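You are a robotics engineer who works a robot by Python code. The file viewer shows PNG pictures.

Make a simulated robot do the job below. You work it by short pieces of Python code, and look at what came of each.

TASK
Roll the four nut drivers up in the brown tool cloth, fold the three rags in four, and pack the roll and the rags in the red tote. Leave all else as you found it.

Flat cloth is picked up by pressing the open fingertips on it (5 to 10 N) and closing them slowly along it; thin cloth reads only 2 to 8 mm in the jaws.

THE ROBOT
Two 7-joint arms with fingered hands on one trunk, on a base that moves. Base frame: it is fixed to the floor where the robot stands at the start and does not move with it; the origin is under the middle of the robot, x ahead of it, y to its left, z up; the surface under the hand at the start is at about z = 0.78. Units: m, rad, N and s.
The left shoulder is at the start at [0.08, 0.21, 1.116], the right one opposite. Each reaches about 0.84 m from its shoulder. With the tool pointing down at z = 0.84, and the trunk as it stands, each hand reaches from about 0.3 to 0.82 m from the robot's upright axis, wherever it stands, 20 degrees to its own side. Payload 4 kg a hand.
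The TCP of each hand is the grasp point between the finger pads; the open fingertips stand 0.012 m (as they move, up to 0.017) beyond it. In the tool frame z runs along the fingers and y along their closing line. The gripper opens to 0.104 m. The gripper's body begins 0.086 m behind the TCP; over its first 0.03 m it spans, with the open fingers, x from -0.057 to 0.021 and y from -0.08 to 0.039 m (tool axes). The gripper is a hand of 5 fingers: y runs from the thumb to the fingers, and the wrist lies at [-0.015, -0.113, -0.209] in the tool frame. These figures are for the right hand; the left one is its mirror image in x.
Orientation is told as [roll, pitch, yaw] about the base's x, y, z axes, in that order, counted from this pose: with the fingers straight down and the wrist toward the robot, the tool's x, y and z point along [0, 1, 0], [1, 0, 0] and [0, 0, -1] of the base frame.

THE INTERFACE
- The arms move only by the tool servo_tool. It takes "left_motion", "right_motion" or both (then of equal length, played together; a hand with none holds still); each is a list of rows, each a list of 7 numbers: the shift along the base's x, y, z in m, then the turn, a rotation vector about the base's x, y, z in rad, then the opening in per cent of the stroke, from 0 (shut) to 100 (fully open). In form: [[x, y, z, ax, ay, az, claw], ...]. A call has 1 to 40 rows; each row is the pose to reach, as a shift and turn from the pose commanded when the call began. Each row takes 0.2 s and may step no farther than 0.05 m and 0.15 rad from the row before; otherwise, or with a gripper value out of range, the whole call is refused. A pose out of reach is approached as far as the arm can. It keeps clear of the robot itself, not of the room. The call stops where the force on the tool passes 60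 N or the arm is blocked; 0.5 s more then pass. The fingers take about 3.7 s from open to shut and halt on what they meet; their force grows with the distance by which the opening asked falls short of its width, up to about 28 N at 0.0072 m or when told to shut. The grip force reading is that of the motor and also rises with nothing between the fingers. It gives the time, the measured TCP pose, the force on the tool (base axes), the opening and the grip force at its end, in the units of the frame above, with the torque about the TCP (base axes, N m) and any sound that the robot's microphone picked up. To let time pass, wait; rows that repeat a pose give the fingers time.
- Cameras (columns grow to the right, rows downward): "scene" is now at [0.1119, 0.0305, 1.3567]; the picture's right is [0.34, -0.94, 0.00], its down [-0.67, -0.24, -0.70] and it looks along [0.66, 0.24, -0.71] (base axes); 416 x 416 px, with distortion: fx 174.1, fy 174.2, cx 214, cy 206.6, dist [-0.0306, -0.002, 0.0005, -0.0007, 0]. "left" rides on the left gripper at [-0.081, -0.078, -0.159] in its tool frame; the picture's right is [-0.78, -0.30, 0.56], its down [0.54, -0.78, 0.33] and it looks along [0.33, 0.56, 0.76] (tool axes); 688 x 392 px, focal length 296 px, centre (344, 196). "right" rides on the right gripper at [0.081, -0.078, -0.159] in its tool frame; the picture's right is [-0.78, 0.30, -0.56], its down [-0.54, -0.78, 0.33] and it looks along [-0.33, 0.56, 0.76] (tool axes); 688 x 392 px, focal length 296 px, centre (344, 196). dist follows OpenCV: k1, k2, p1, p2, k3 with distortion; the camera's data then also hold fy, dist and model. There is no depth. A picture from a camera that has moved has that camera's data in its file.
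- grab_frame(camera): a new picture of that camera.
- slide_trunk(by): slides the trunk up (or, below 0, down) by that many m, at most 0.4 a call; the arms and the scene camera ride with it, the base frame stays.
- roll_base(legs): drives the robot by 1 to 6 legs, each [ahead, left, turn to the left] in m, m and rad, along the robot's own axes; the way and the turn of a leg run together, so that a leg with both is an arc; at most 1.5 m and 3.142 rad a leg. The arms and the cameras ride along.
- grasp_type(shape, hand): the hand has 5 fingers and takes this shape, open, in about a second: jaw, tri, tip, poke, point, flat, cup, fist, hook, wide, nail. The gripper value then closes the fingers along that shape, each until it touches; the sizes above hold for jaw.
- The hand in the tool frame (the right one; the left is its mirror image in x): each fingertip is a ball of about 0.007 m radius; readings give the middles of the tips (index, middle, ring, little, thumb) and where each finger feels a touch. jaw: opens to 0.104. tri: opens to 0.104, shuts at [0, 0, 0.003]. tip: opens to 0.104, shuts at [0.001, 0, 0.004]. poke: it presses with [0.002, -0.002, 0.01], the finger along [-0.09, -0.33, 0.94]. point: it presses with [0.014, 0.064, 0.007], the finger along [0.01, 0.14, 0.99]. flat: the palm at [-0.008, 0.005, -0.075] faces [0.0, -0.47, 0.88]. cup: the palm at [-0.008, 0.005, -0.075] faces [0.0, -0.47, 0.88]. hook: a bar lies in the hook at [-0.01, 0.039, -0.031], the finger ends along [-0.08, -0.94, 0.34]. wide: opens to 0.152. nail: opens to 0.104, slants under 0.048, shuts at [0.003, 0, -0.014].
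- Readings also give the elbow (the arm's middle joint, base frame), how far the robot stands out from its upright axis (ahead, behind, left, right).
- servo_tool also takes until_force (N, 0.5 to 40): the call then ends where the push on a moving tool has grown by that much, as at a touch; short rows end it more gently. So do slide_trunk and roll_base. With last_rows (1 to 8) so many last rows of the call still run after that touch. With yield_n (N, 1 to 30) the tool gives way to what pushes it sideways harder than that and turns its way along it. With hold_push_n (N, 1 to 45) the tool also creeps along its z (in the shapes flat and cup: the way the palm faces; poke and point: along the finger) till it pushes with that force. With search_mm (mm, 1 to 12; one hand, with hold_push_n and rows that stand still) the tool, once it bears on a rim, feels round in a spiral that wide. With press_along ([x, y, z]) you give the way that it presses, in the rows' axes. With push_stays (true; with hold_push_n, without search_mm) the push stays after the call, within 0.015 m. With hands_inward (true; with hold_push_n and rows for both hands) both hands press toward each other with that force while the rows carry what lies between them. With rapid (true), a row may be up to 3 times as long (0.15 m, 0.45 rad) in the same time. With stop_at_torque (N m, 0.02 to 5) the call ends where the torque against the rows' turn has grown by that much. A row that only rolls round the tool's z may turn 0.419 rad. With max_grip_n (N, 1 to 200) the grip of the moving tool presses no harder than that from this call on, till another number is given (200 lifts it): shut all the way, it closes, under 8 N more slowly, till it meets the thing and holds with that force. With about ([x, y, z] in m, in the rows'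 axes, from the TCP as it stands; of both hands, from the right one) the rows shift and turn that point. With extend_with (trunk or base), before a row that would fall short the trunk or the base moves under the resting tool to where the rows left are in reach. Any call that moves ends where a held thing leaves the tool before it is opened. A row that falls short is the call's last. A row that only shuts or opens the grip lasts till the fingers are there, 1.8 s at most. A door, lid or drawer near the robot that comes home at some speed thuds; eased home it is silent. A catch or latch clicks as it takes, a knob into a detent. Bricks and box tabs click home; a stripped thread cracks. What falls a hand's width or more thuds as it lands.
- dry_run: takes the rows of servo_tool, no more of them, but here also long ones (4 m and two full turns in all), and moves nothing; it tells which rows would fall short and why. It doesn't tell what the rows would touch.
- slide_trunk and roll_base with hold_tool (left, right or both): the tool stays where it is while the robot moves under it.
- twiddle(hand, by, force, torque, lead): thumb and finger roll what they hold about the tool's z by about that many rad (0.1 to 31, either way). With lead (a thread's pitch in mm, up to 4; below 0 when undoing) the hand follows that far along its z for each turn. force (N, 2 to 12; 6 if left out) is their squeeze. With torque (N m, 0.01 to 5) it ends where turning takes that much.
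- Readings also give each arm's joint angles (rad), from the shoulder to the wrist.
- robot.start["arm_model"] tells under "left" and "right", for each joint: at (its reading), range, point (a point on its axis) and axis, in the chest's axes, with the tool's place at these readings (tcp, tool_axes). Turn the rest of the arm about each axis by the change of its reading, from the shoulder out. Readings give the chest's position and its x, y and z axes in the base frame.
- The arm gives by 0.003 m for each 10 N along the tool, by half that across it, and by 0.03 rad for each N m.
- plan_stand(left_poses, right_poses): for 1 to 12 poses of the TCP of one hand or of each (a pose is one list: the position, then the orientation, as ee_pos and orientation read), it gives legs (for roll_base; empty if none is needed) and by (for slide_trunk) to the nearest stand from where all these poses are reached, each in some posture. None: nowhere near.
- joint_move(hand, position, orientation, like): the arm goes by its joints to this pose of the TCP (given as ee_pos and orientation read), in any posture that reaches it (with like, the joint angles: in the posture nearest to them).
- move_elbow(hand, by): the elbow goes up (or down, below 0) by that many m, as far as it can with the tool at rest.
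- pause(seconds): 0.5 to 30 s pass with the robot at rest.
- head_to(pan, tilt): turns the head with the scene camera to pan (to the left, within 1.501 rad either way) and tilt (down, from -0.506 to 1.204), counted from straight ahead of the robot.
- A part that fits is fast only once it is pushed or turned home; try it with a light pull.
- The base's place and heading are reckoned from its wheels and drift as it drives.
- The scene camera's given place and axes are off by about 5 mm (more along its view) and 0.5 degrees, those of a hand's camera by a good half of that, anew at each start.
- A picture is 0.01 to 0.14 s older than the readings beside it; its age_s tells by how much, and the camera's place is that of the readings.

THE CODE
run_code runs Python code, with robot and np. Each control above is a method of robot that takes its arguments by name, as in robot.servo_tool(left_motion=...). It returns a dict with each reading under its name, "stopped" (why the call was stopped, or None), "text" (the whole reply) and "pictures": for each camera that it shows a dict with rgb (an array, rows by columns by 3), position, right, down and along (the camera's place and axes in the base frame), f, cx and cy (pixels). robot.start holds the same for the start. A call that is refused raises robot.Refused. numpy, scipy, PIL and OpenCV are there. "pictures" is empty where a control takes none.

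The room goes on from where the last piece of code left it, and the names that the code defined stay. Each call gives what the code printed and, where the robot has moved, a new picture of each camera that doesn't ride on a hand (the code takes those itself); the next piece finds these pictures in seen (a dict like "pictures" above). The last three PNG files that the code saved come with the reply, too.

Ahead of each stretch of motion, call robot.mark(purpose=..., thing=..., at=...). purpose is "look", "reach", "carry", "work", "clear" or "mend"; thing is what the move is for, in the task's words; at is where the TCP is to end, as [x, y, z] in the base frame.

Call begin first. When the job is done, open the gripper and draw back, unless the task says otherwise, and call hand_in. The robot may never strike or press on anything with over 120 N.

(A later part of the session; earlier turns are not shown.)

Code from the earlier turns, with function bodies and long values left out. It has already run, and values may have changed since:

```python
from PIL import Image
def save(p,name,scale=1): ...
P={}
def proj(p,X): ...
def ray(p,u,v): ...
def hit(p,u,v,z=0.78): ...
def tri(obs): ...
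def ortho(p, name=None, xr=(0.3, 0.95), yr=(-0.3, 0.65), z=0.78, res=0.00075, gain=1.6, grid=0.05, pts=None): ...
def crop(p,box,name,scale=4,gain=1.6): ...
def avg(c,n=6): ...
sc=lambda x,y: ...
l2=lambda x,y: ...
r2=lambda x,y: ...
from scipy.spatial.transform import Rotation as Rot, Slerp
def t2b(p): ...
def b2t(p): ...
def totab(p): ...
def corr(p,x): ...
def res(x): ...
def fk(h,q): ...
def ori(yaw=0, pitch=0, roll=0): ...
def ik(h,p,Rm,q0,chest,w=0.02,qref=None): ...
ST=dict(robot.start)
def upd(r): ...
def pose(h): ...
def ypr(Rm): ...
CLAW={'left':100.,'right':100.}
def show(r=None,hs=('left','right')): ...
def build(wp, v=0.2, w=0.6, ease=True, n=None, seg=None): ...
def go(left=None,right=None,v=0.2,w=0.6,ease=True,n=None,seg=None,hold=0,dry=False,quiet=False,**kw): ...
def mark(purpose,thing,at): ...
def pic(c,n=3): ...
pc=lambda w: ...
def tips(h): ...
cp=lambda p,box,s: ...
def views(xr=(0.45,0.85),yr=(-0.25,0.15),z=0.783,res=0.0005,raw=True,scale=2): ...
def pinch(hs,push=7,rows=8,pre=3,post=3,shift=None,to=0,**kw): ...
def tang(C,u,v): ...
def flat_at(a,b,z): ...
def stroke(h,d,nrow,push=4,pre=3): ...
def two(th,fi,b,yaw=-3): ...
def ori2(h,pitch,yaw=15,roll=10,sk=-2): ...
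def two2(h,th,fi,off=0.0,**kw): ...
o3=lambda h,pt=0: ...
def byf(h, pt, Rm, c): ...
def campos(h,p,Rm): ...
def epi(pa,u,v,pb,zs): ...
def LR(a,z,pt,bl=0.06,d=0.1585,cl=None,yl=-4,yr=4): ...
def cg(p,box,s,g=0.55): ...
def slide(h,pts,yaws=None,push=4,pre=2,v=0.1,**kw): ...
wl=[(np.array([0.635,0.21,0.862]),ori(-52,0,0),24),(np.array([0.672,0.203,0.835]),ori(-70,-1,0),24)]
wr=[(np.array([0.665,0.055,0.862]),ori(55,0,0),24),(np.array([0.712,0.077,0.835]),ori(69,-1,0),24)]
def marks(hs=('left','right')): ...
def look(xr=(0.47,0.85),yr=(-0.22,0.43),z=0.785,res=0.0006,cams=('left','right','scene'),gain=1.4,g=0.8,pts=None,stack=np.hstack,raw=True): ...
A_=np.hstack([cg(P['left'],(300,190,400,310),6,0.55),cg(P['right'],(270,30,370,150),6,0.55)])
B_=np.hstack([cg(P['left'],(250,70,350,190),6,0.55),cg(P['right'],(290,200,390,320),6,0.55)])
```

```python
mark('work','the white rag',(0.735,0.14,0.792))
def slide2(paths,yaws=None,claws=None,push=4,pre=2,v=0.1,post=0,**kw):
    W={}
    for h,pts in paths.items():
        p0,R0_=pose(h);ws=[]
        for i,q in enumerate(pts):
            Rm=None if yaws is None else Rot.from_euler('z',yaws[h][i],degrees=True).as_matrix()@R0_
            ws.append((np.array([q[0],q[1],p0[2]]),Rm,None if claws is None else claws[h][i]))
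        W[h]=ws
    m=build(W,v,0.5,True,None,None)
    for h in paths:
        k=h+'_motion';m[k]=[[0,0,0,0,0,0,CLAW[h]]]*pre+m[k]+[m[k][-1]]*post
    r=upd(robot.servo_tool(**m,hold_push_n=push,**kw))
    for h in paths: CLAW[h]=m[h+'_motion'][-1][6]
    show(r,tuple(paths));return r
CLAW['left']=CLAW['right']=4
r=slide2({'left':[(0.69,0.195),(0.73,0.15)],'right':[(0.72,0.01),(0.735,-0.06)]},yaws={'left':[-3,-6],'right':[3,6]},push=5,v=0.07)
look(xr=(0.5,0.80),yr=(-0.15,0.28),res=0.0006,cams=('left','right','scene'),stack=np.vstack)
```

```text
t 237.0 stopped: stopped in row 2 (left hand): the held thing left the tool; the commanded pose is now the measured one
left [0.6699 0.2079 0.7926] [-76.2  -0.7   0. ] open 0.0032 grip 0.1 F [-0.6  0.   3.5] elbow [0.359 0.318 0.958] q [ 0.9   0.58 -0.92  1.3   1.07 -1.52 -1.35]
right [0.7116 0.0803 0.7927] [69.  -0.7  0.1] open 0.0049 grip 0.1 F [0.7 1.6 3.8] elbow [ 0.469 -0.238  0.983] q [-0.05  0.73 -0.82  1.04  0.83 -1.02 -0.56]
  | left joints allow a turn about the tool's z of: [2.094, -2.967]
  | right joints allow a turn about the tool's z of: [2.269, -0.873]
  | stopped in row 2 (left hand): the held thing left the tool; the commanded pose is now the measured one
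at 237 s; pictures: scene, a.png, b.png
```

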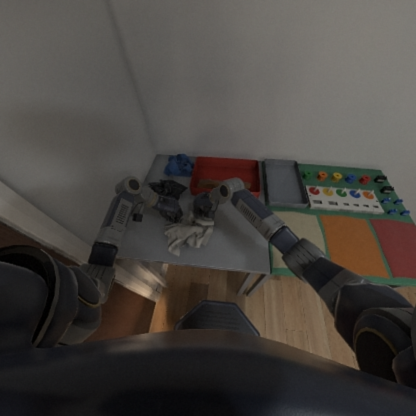

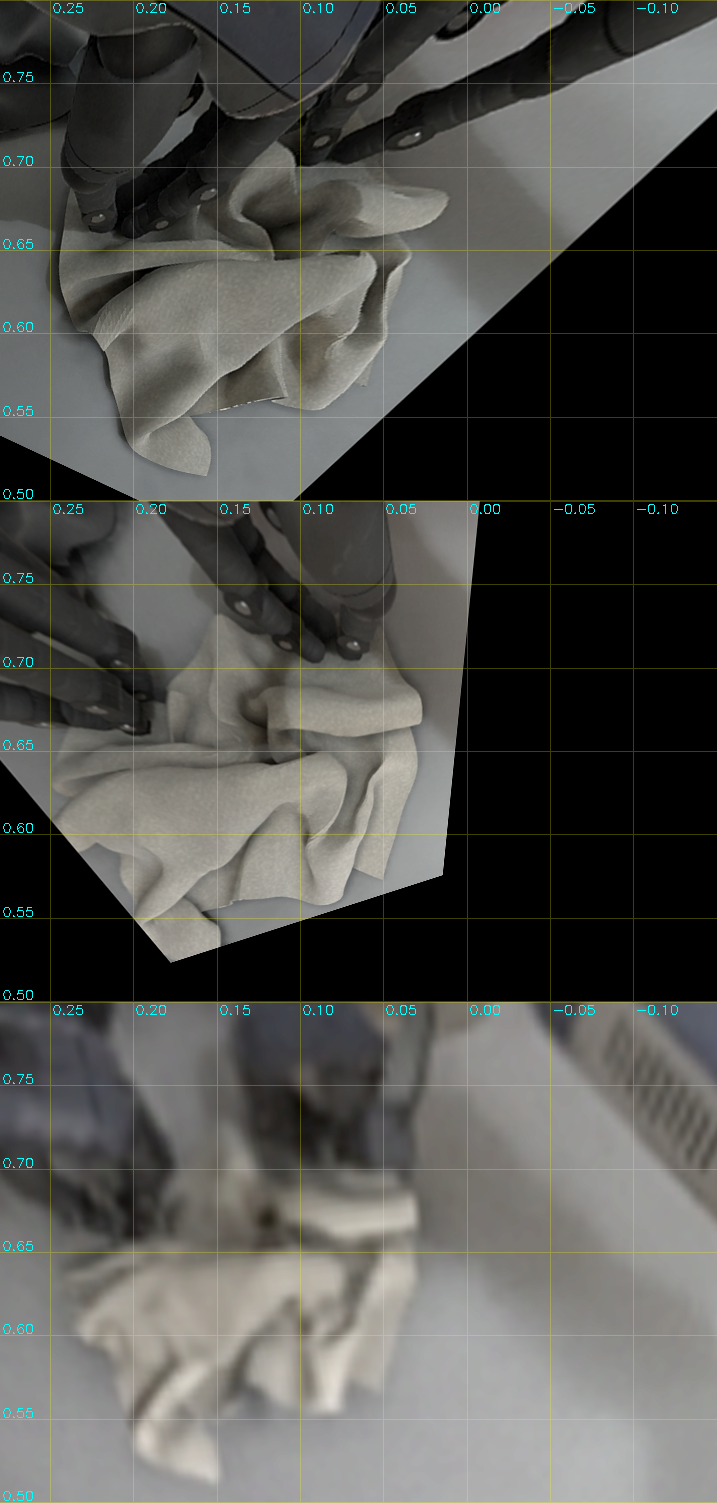

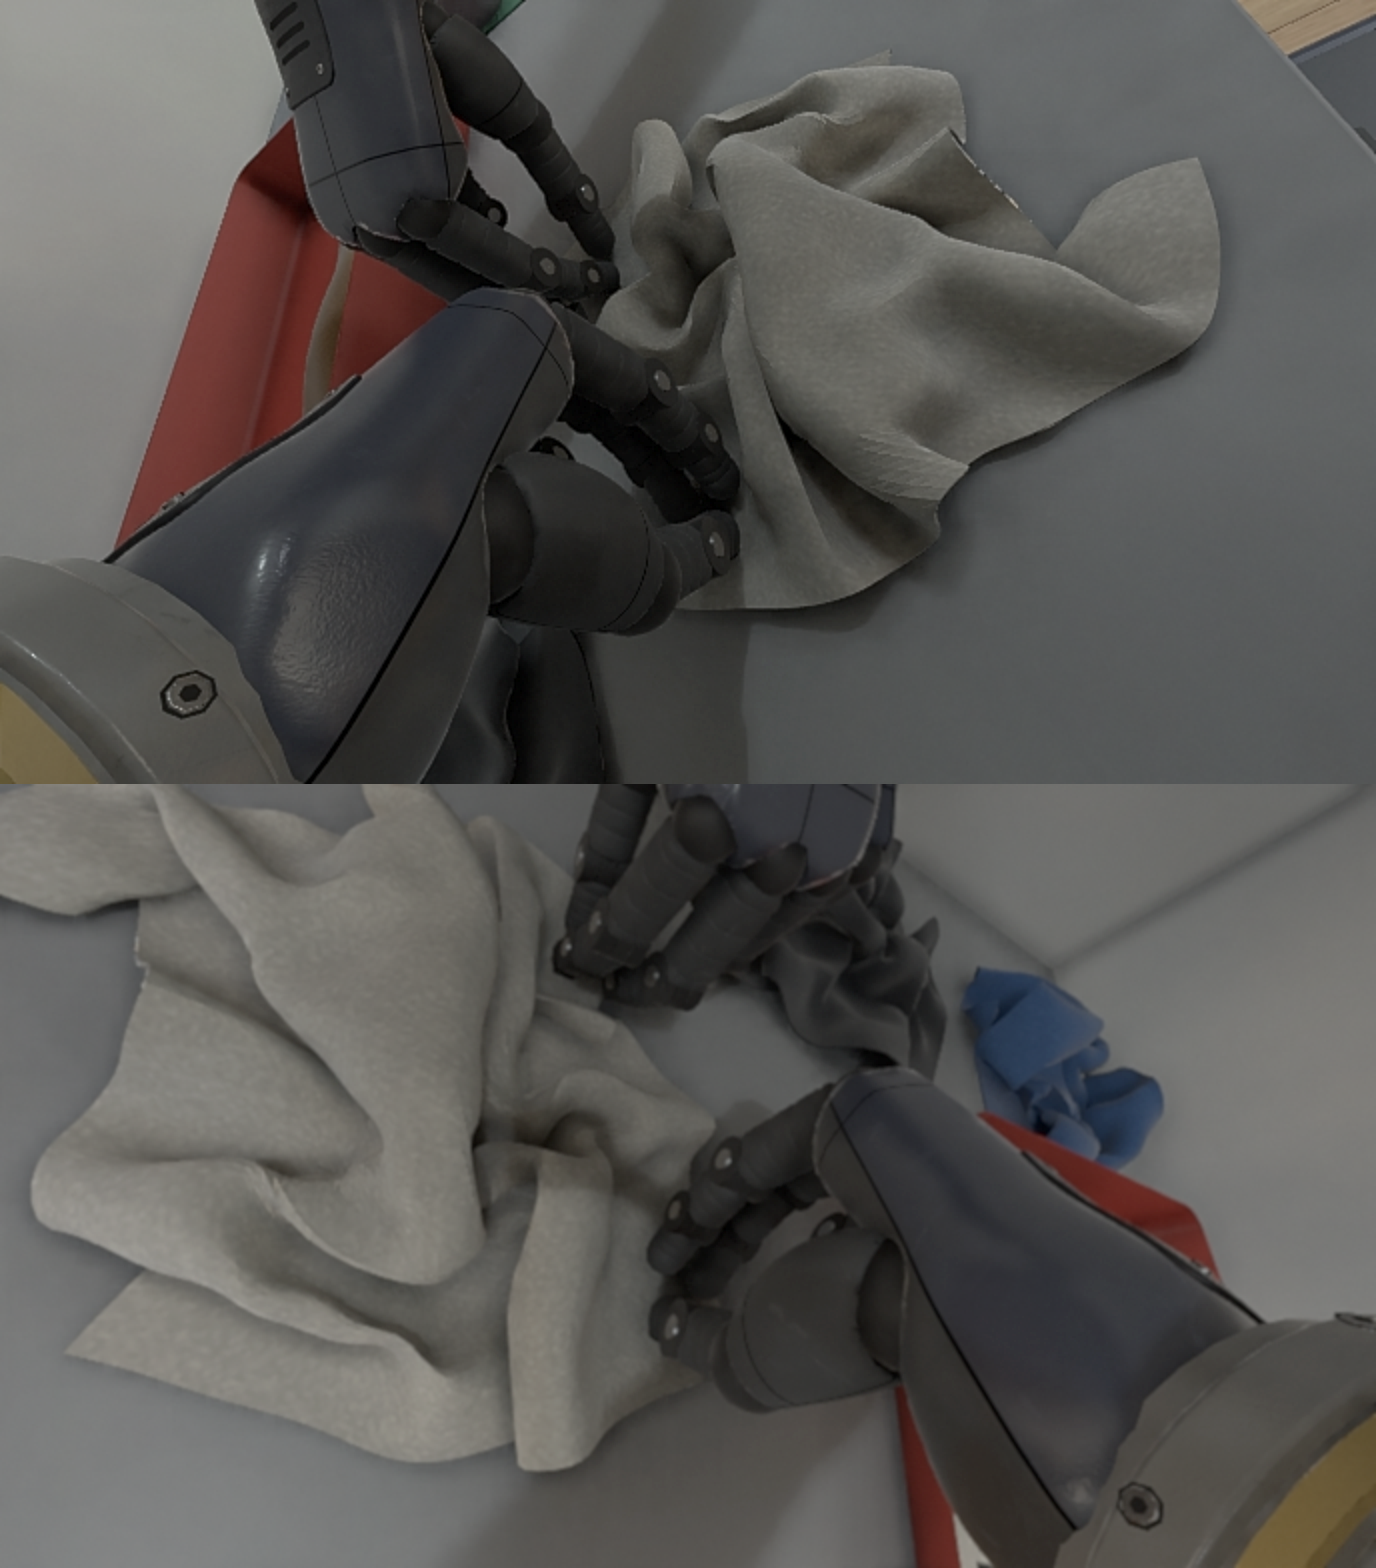

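```python
r=slide2({'left':[(0.69,0.195),(0.73,0.15)],'right':[(0.72,0.01),(0.735,-0.06)]},yaws={'left':[-3,-6],'right':[3,6]},push=5,v=0.07,pre=1)
look(xr=(0.5,0.80),yr=(-0.15,0.28),res=0.0006,cams=('left','right','scene'),stack=np.vstack)
```

```text
t 240.2 stopped: None
left [0.7303 0.149  0.7934] [-82.2  -0.6  -0.1] open 0.0049 grip 0.0 F [-2.5 -0.6  4.8] elbow [0.432 0.308 0.988] q [ 0.58  0.76 -0.87  1.02  1.17 -1.42 -1.36]
right [ 0.7349 -0.0588  0.7928] [74.8 -0.4  0.2] open 0.0038 grip 0.1 F [-0.1  2.9  4.3] elbow [ 0.445 -0.293  0.974] q [ 0.27  0.68 -0.76  1.09  0.98 -1.23 -1.  ]
  | left joints allow a turn about the tool's z of: [1.222, -4.189]
  | right joints allow a turn about the tool's z of: [3.142, -1.047]
at 240 s; pictures: scene, a.png, b.png
```

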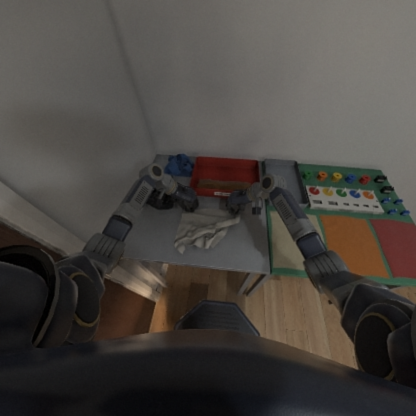

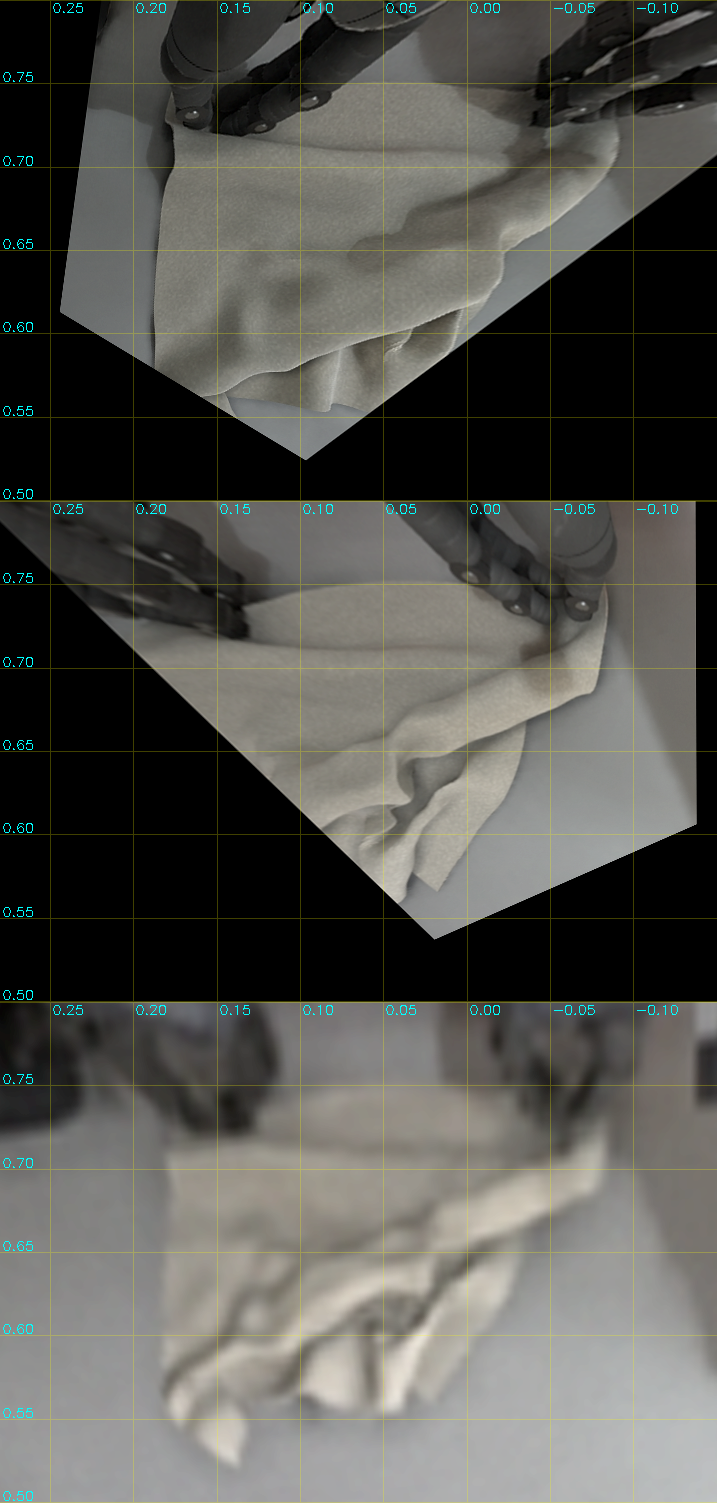

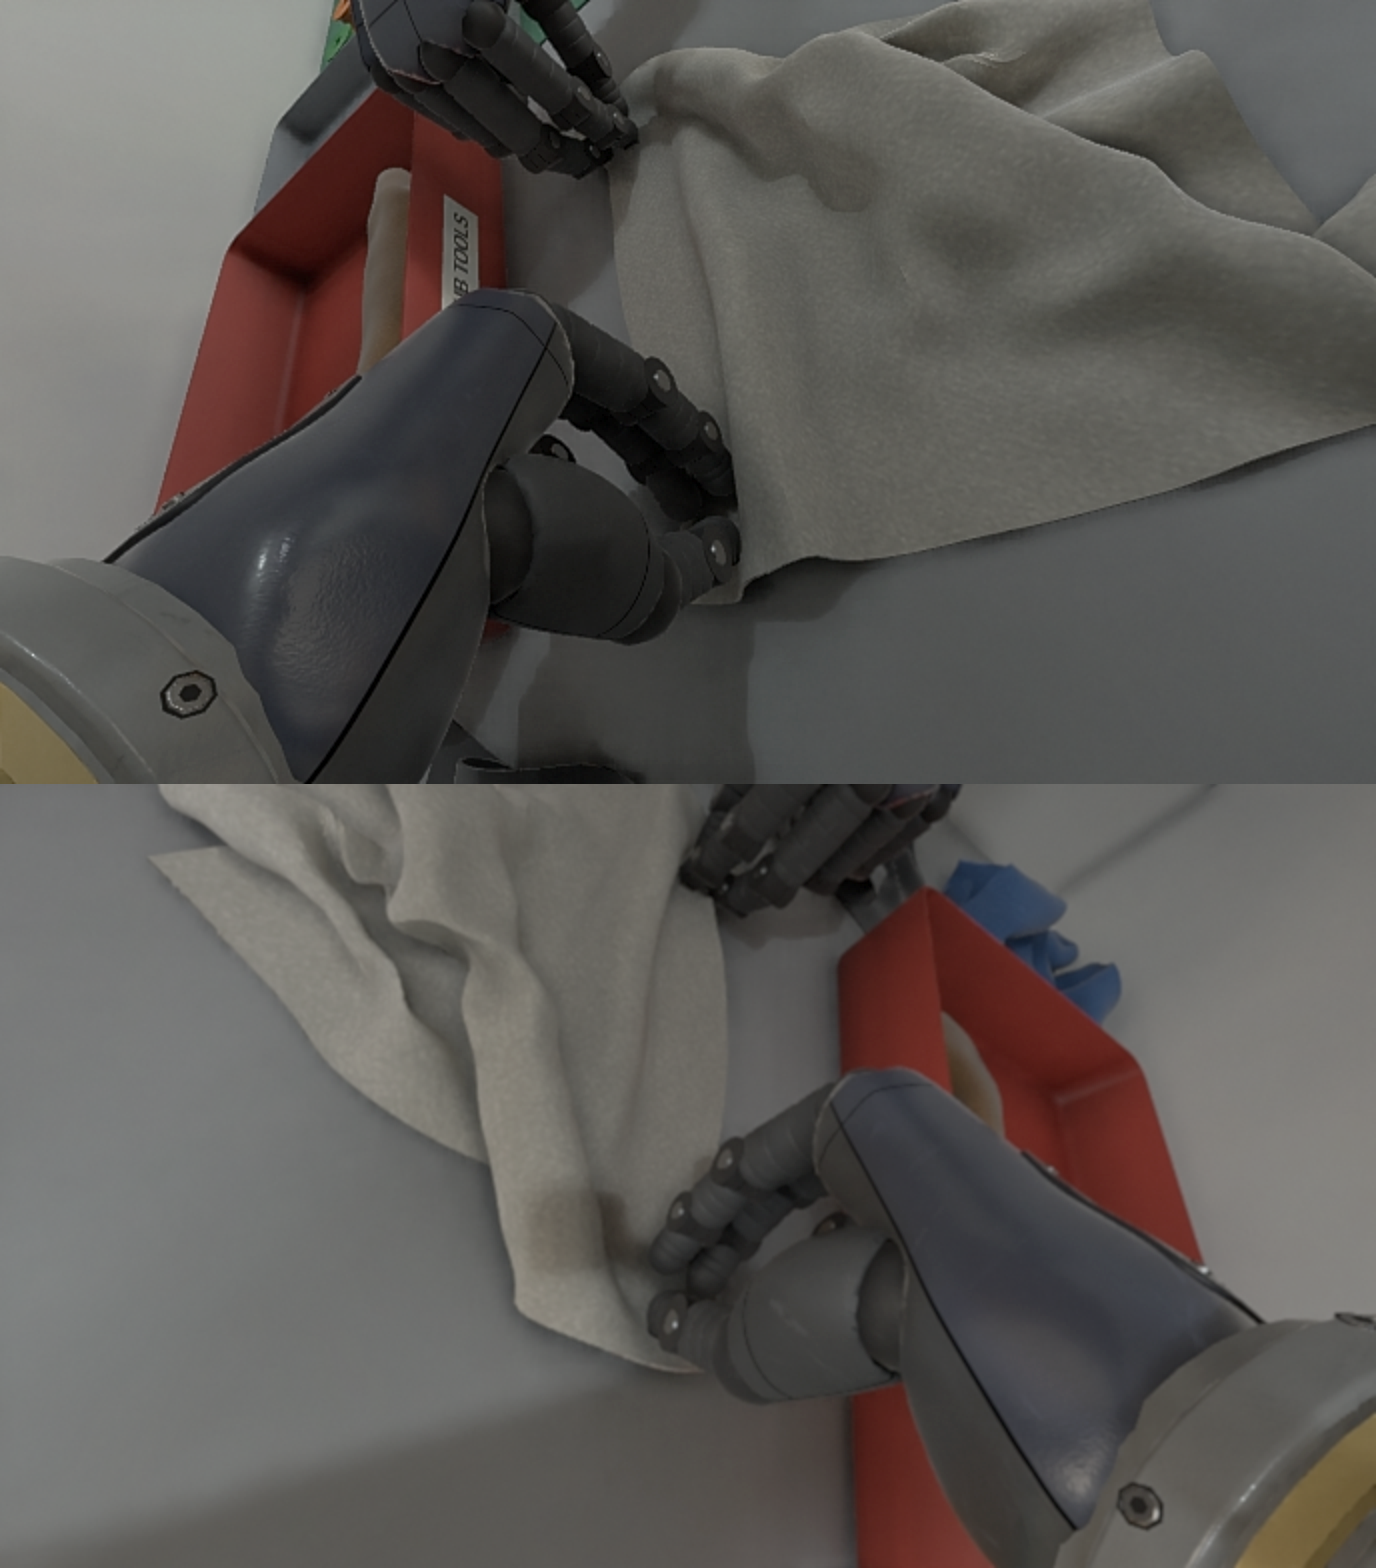

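```python
mark('reach','the white rag',(0.727,0.1415,0.793))
pl,_=pose('left');pr,_=pose('right')
r=go(left=[(pl+[0,0,0.009],None,8),(np.array([0.727,0.1415,0.803]),ori(-88,1,0),40),(np.array([0.727,0.1415,0.7925]),ori(-88,1,0),40)],
     right=[(pr+[0,0,0.009],None,8),(np.array([0.735,-0.045,0.803]),ori(86,1,0),40),(np.array([0.735,-0.045,0.7925]),ori(86,1,0),40)],seg=[0.3,1.2,0.4])
print(tips('left')[[0,1,4]],tips('right')[[0,1,4]])
r=pinch(('left','right'),push=7,rows=11,pre=2,post=3,max_grip_n=15)
print(tips('left')[[0,1,4]],tips('right')[[0,1,4]])
look(xr=(0.62,0.80),yr=(-0.15,0.25),res=0.0005,cams=('left','right'),stack=np.vstack)
```

```text
t 243.0 stopped: None
left [0.7274 0.1415 0.7934] [-88.1   0.8   0.2] open 0.0409 grip 0.0 F [-0.4 -0.6  7.9] elbow [0.439 0.305 0.992] q [ 0.55  0.78 -0.86  0.97  1.21 -1.45 -1.47]
right [ 0.7355 -0.0461  0.7929] [86.   0.7 -0.1] open 0.0418 grip 0.0 F [0.9 0.8 6. ] elbow [ 0.465 -0.284  0.987] q [ 0.2   0.75 -0.75  0.95  1.09 -1.28 -1.21]
  | left joints allow a turn about the tool's z of: [1.222, -4.363]
  | right joints allow a turn about the tool's z of: [3.316, -0.873]
[[0.7182 0.1132 0.7895]
 [0.737  0.1137 0.7906]
 [0.7271 0.1696 0.79  ]] [[ 0.7284 -0.0177  0.7894]
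 [ 0.7464 -0.0187  0.7894]
 [ 0.734  -0.0747  0.7898]]
t 246.7 stopped: stopped in row 6 (right hand): the held thing left the tool; the commanded pose is now the measured one
left [0.7272 0.1409 0.7922] [-88.1   1.4   0. ] open 0.0174 grip 3.5 F [ 0.1 -0.6  2.6] elbow [0.439 0.304 0.992] q [ 0.55  0.77 -0.85  0.97  1.22 -1.45 -1.47]
right [ 0.7356 -0.0449  0.7925] [86.   0.9 -0.1] open 0.0264 grip 0.0 F [0.6 2.6 6.3] elbow [ 0.465 -0.284  0.987] q [ 0.2   0.75 -0.74  0.96  1.09 -1.28 -1.21]
  | left_mean force: [0.36, -0.67, 6.25]
  | right_mean force: [0.29, 1.74, 6.36]
  | left joints allow a turn about the tool's z of: [1.222, -4.363]
  | right joints allow a turn about the tool's z of: [3.316, -0.873]
  | stopped in row 6 (right hand): the held thing left the tool; the commanded pose is now the measured one
[[0.7201 0.1253 0.7892]
 [0.7366 0.1267 0.7897]
 [0.7276 0.1526 0.79  ]] [[ 0.7288 -0.021   0.7888]
 [ 0.7464 -0.024   0.7887]
 [ 0.7349 -0.0629  0.7898]]
at 247 s; pictures: scene, a.png, b.png
```

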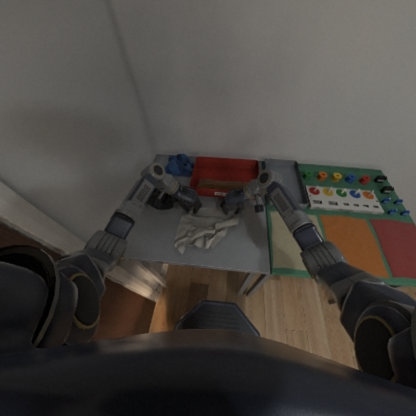

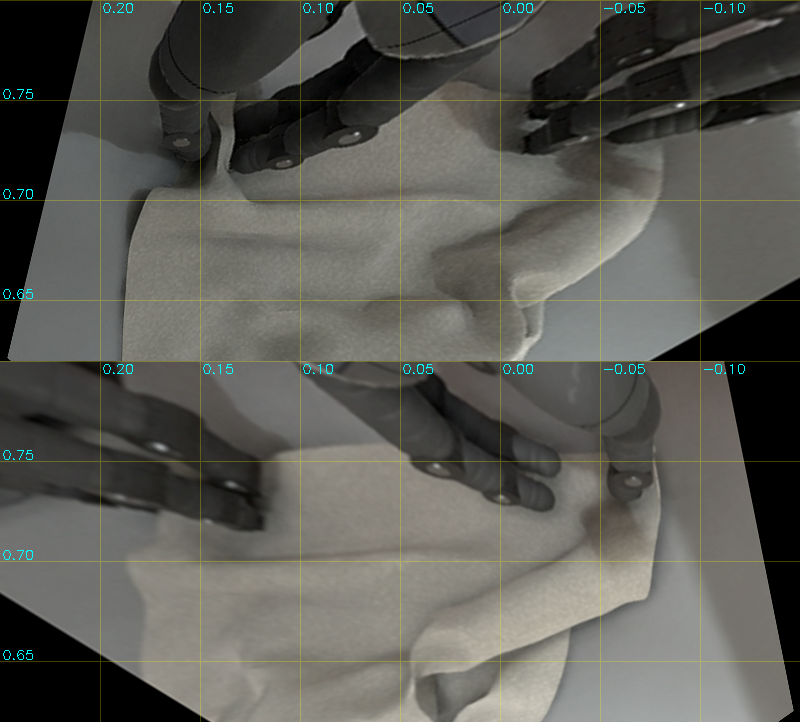

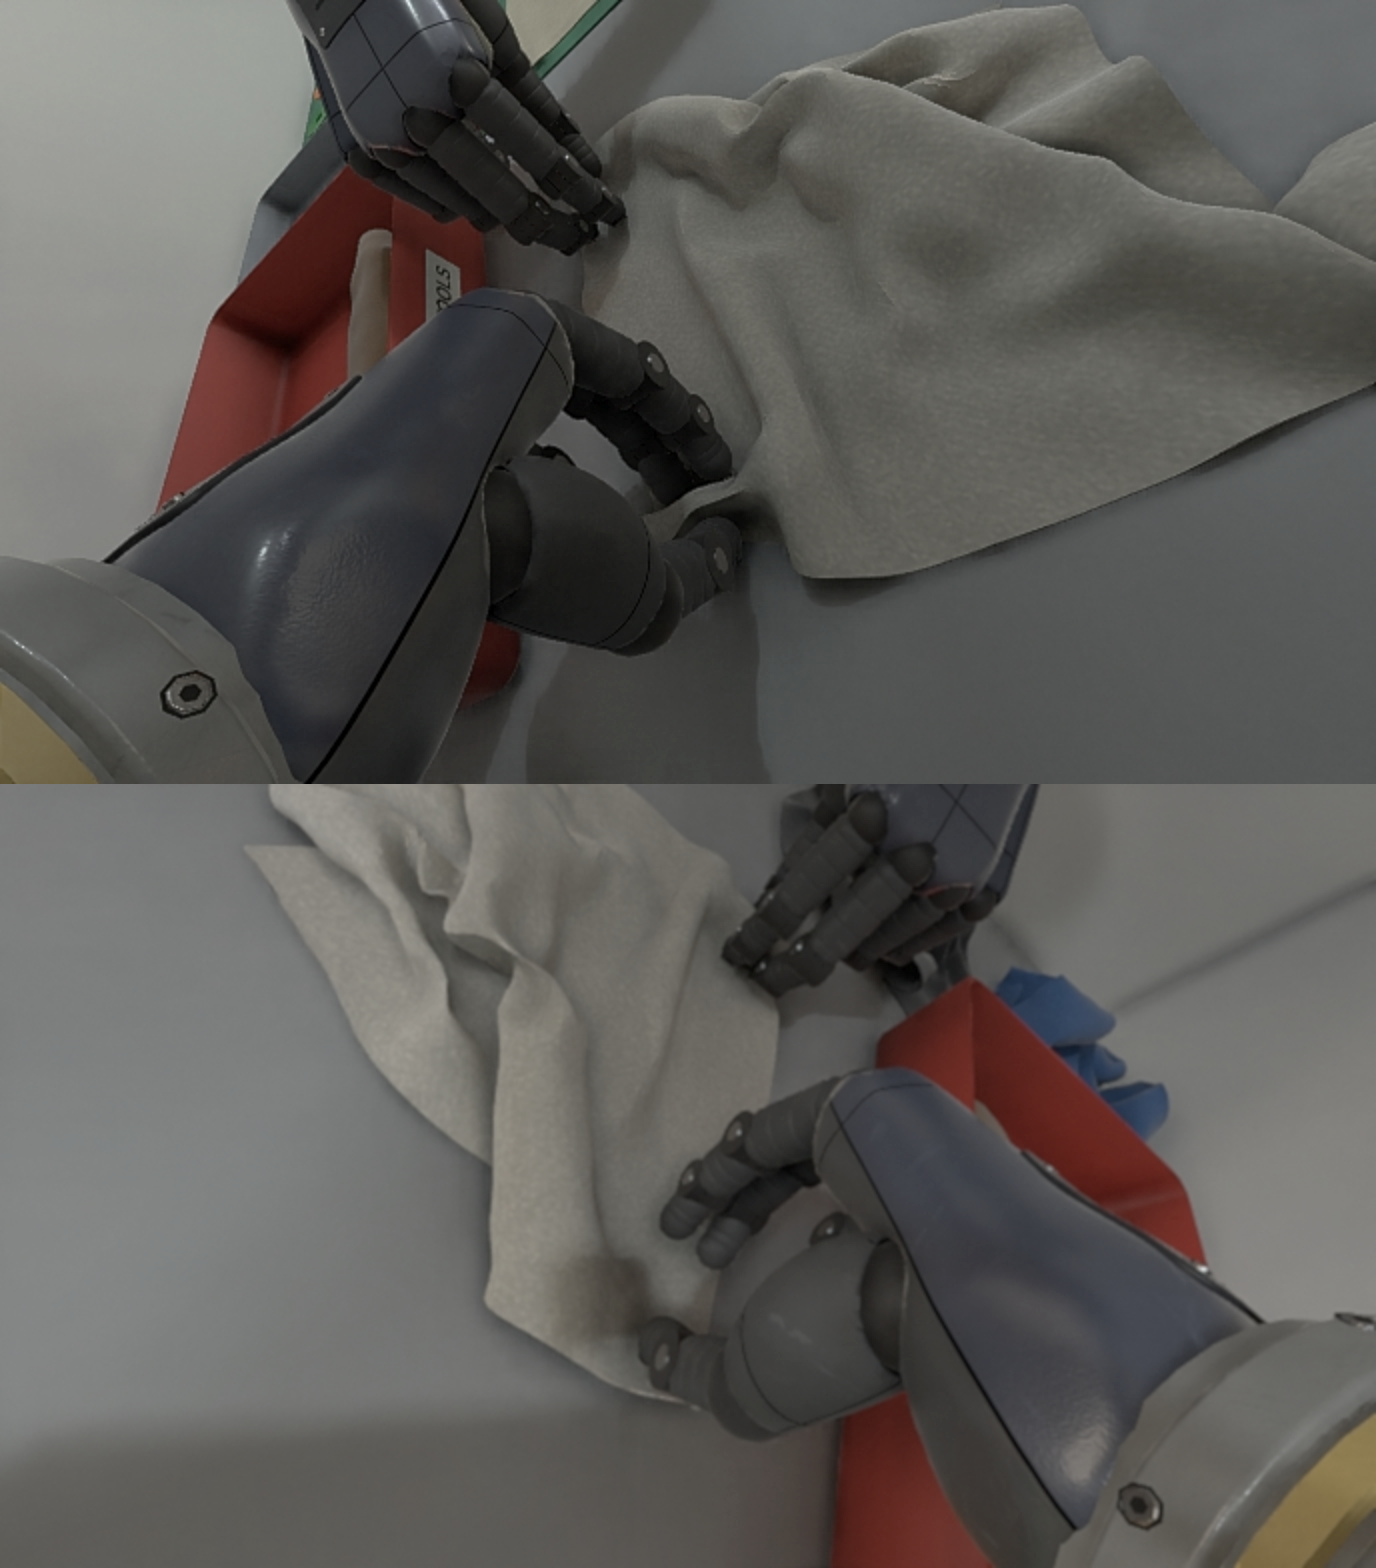

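```python
CLAW['left']=17;CLAW['right']=25
r=pinch(('left','right'),push=7,rows=7,pre=1,post=3,shift={'left':np.array([0,-0.007,0]),'right':np.array([0,0.012,0])},max_grip_n=15)
print(tips('left')[[0,1,4]],tips('right')[[0,1,4]])
look(xr=(0.62,0.80),yr=(-0.15,0.25),res=0.0005,cams=('left','right'),stack=np.vstack)
```

```text
t 249.4 stopped: None
left [0.7283 0.1337 0.792 ] [-88.1   1.3   0.1] open 0.0067 grip 15.1 F [0.2 1.6 6.3] elbow [0.441 0.302 0.991] q [ 0.53  0.77 -0.85  0.96  1.22 -1.44 -1.46]
right [ 0.7356 -0.0335  0.7912] [86.   1.  -0.1] open 0.0072 grip 14.9 F [0.9 0.2 7.1] elbow [ 0.468 -0.279  0.988] q [ 0.17  0.76 -0.74  0.94  1.09 -1.26 -1.2 ]
  | left_mean force: [-0.58, 1.81, 7.22]
  | right_mean force: [0.62, 0.26, 6.77]
  | left joints allow a turn about the tool's z of: [1.047, -4.189]
  | right joints allow a turn about the tool's z of: [3.142, -0.698]
[[0.7197 0.1241 0.7883]
 [0.7391 0.126  0.789 ]
 [0.7282 0.1377 0.791 ]] [[ 0.7279 -0.0278  0.7893]
 [ 0.745  -0.0257  0.7892]
 [ 0.7356 -0.0371  0.7911]]
at 249 s; pictures: scene, a.png, b.png
```

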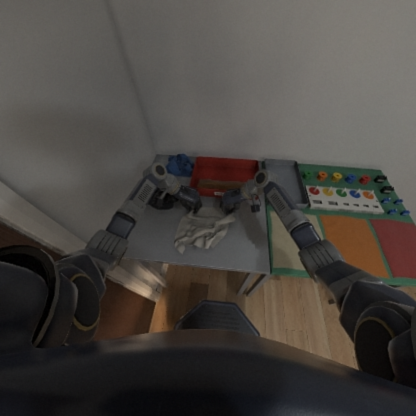

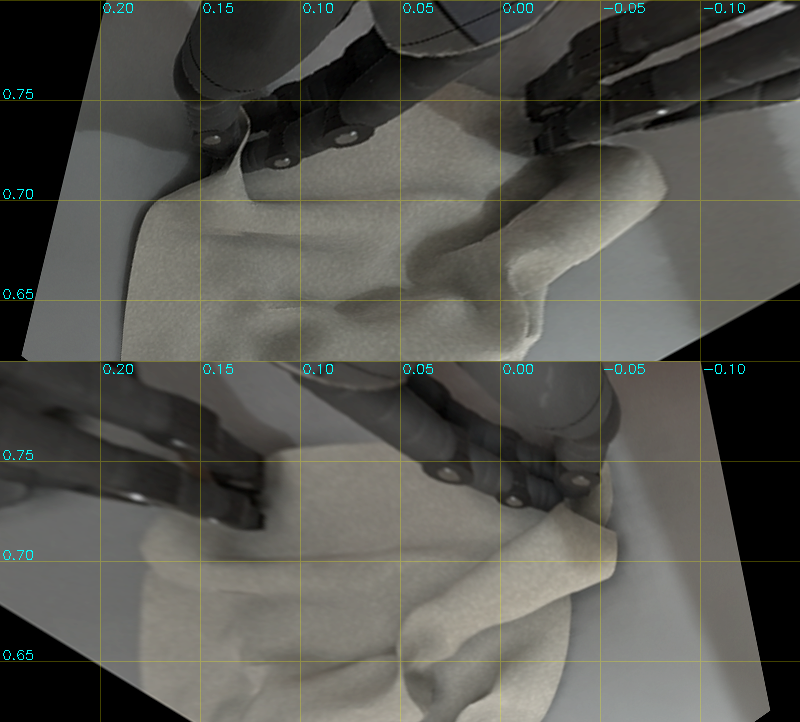

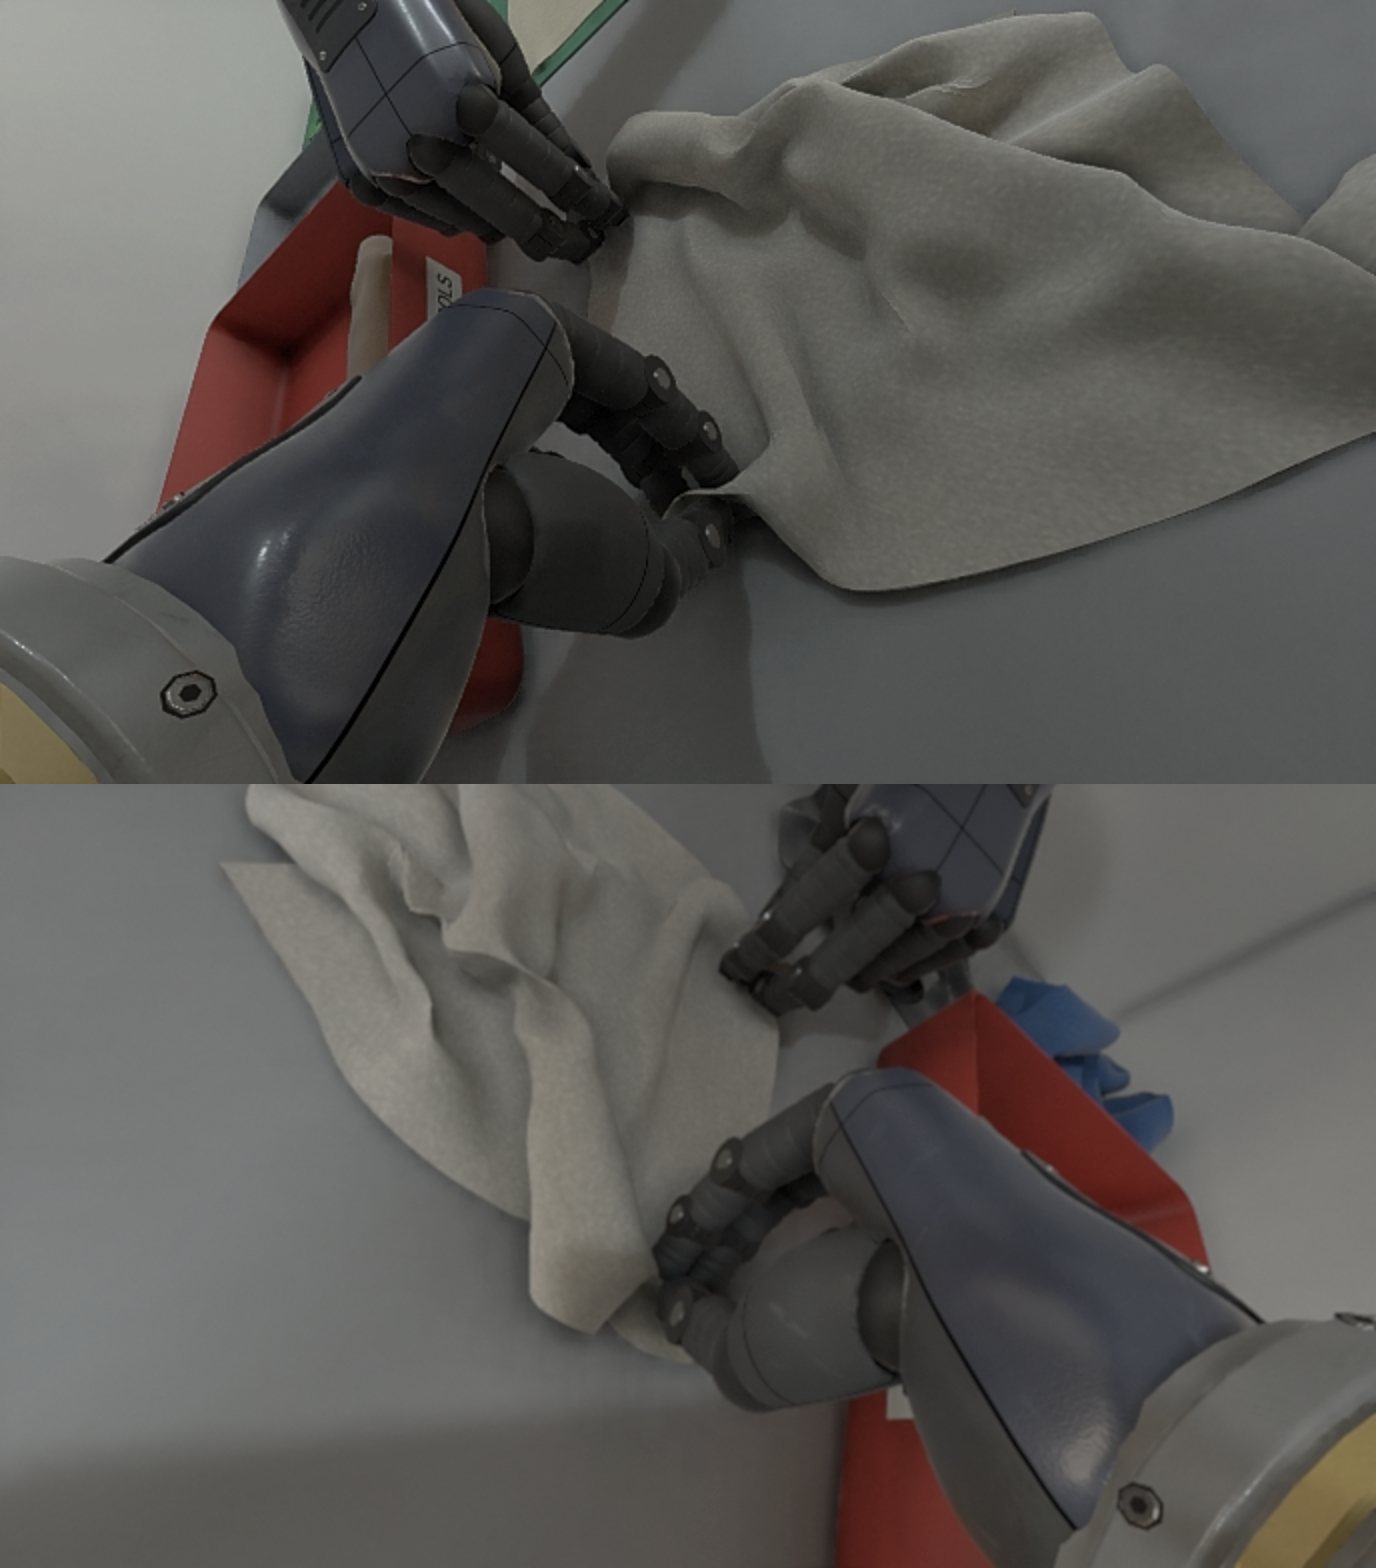

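```python
mark('work','the white rag',(0.70,0.14,0.82))
pl,_=pose('left');pr,_=pose('right')
r=go(left=[(pl+[0,0.002,0.025],None,None)],right=[(pr+[0,-0.004,0.025],None,None)],n=4)
print(tips('left')[[0,1,4]],tips('right')[[0,1,4]])
look(xr=(0.62,0.80),yr=(-0.15,0.25),res=0.0005,cams=('left','right'),stack=np.vstack)
```

```text
t 251.4 stopped: None
left [0.7277 0.1357 0.8131] [-88.1   1.2  -0. ] open 0.0049 grip 14.9 F [-1.7 -1.7 -0.4] elbow [0.441 0.306 0.994] q [ 0.55  0.78 -0.84  1.03  1.21 -1.49 -1.41]
right [ 0.7352 -0.0379  0.8129] [86.   0.8  0. ] open 0.0032 grip 15.2 F [ 0.3  1.5 -0.7] elbow [ 0.47  -0.284  0.99 ] q [ 0.2   0.77 -0.74  1.    1.08 -1.32 -1.15]
  | left joints allow a turn about the tool's z of: [1.571, -4.363]
  | right joints allow a turn about the tool's z of: [3.316, -0.873]
[[0.7199 0.1258 0.8091]
 [0.7372 0.1285 0.8104]
 [0.7276 0.1397 0.8121]] [[ 0.7273 -0.0325  0.8098]
 [ 0.7441 -0.0305  0.8094]
 [ 0.7338 -0.0417  0.8125]]
at 251 s; pictures: scene, a.png, b.png
```

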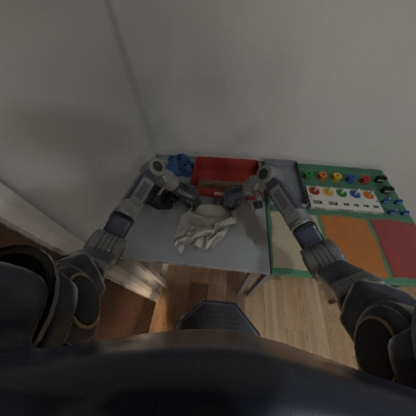

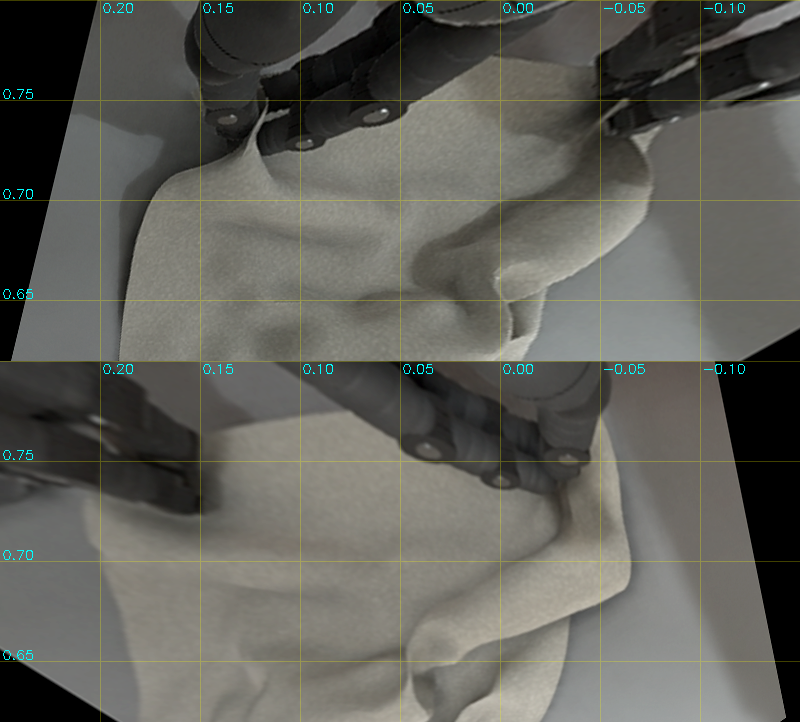

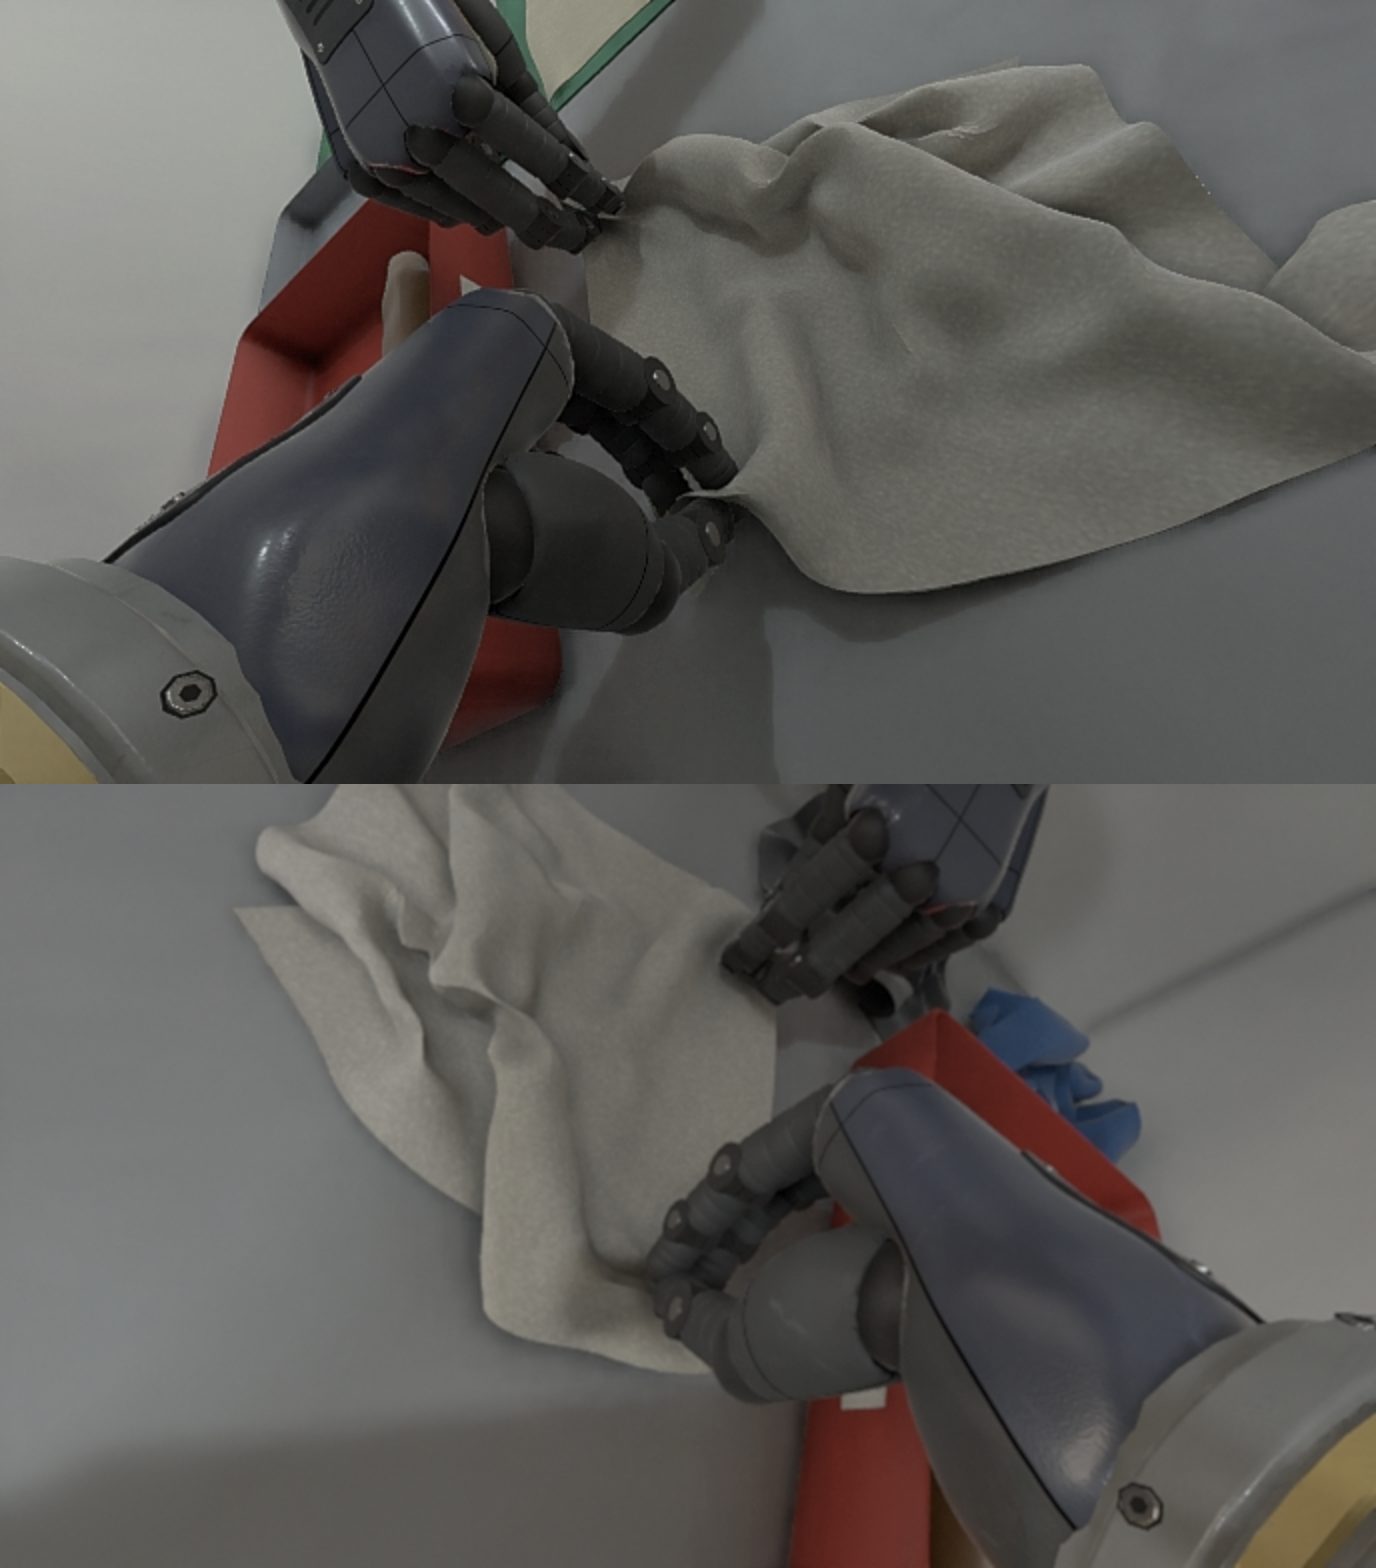

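```python
mark('work','the white rag',(0.62,0.12,1.05))
wl=[(np.array([0.71,0.135,0.87]),ori(-84,1,0),None),(np.array([0.655,0.125,0.96]),ori(-77,1,0),None)]
wr=[(np.array([0.712,-0.062,0.87]),ori(83,1,0),None),(np.array([0.655,-0.082,0.96]),ori(77,1,0),None)]
r=go(left=wl,right=wr,v=0.12)
def raw3(box=(130,130,300,290),s=5,g=0.8):
    for c in('scene','left','right'): pic(c)
    Image.fromarray(np.vstack([cg(P[c],(0,0,688,392),2,g) for c in('left','right')])).save('b.png')
    Image.fromarray(cg(P['scene'],box,s,0.6)).save('a.png')
raw3()
```

```text
t 253.1 stopped: stopped in row 6 (right hand): the held thing left the tool; the commanded pose is now the measured one
left [0.6918 0.1326 0.9068] [-81.3   0.9   0.2] open 0.0046 grip 14.9 F [-0.7 -1.1 -0.6] elbow [0.422 0.321 0.99 ] q [ 0.67  0.76 -0.83  1.44  1.18 -1.65 -1.05]
right [ 0.6925 -0.0727  0.9064] [80.8  0.9  0.1] open 0.0012 grip 3.6 F [ 0.2  0.2 -0.5] elbow [ 0.446 -0.311  0.979] q [ 0.36  0.71 -0.72  1.45  1.02 -1.57 -0.87]
  | left joints allow a turn about the tool's z of: [2.269, -2.443]
  | right joints allow a turn about the tool's z of: [2.269, -2.269]
  | stopped in row 6 (right hand): the held thing left the tool; the commanded pose is now the measured one
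at 253 s; pictures: scene, b.png, a.png
```

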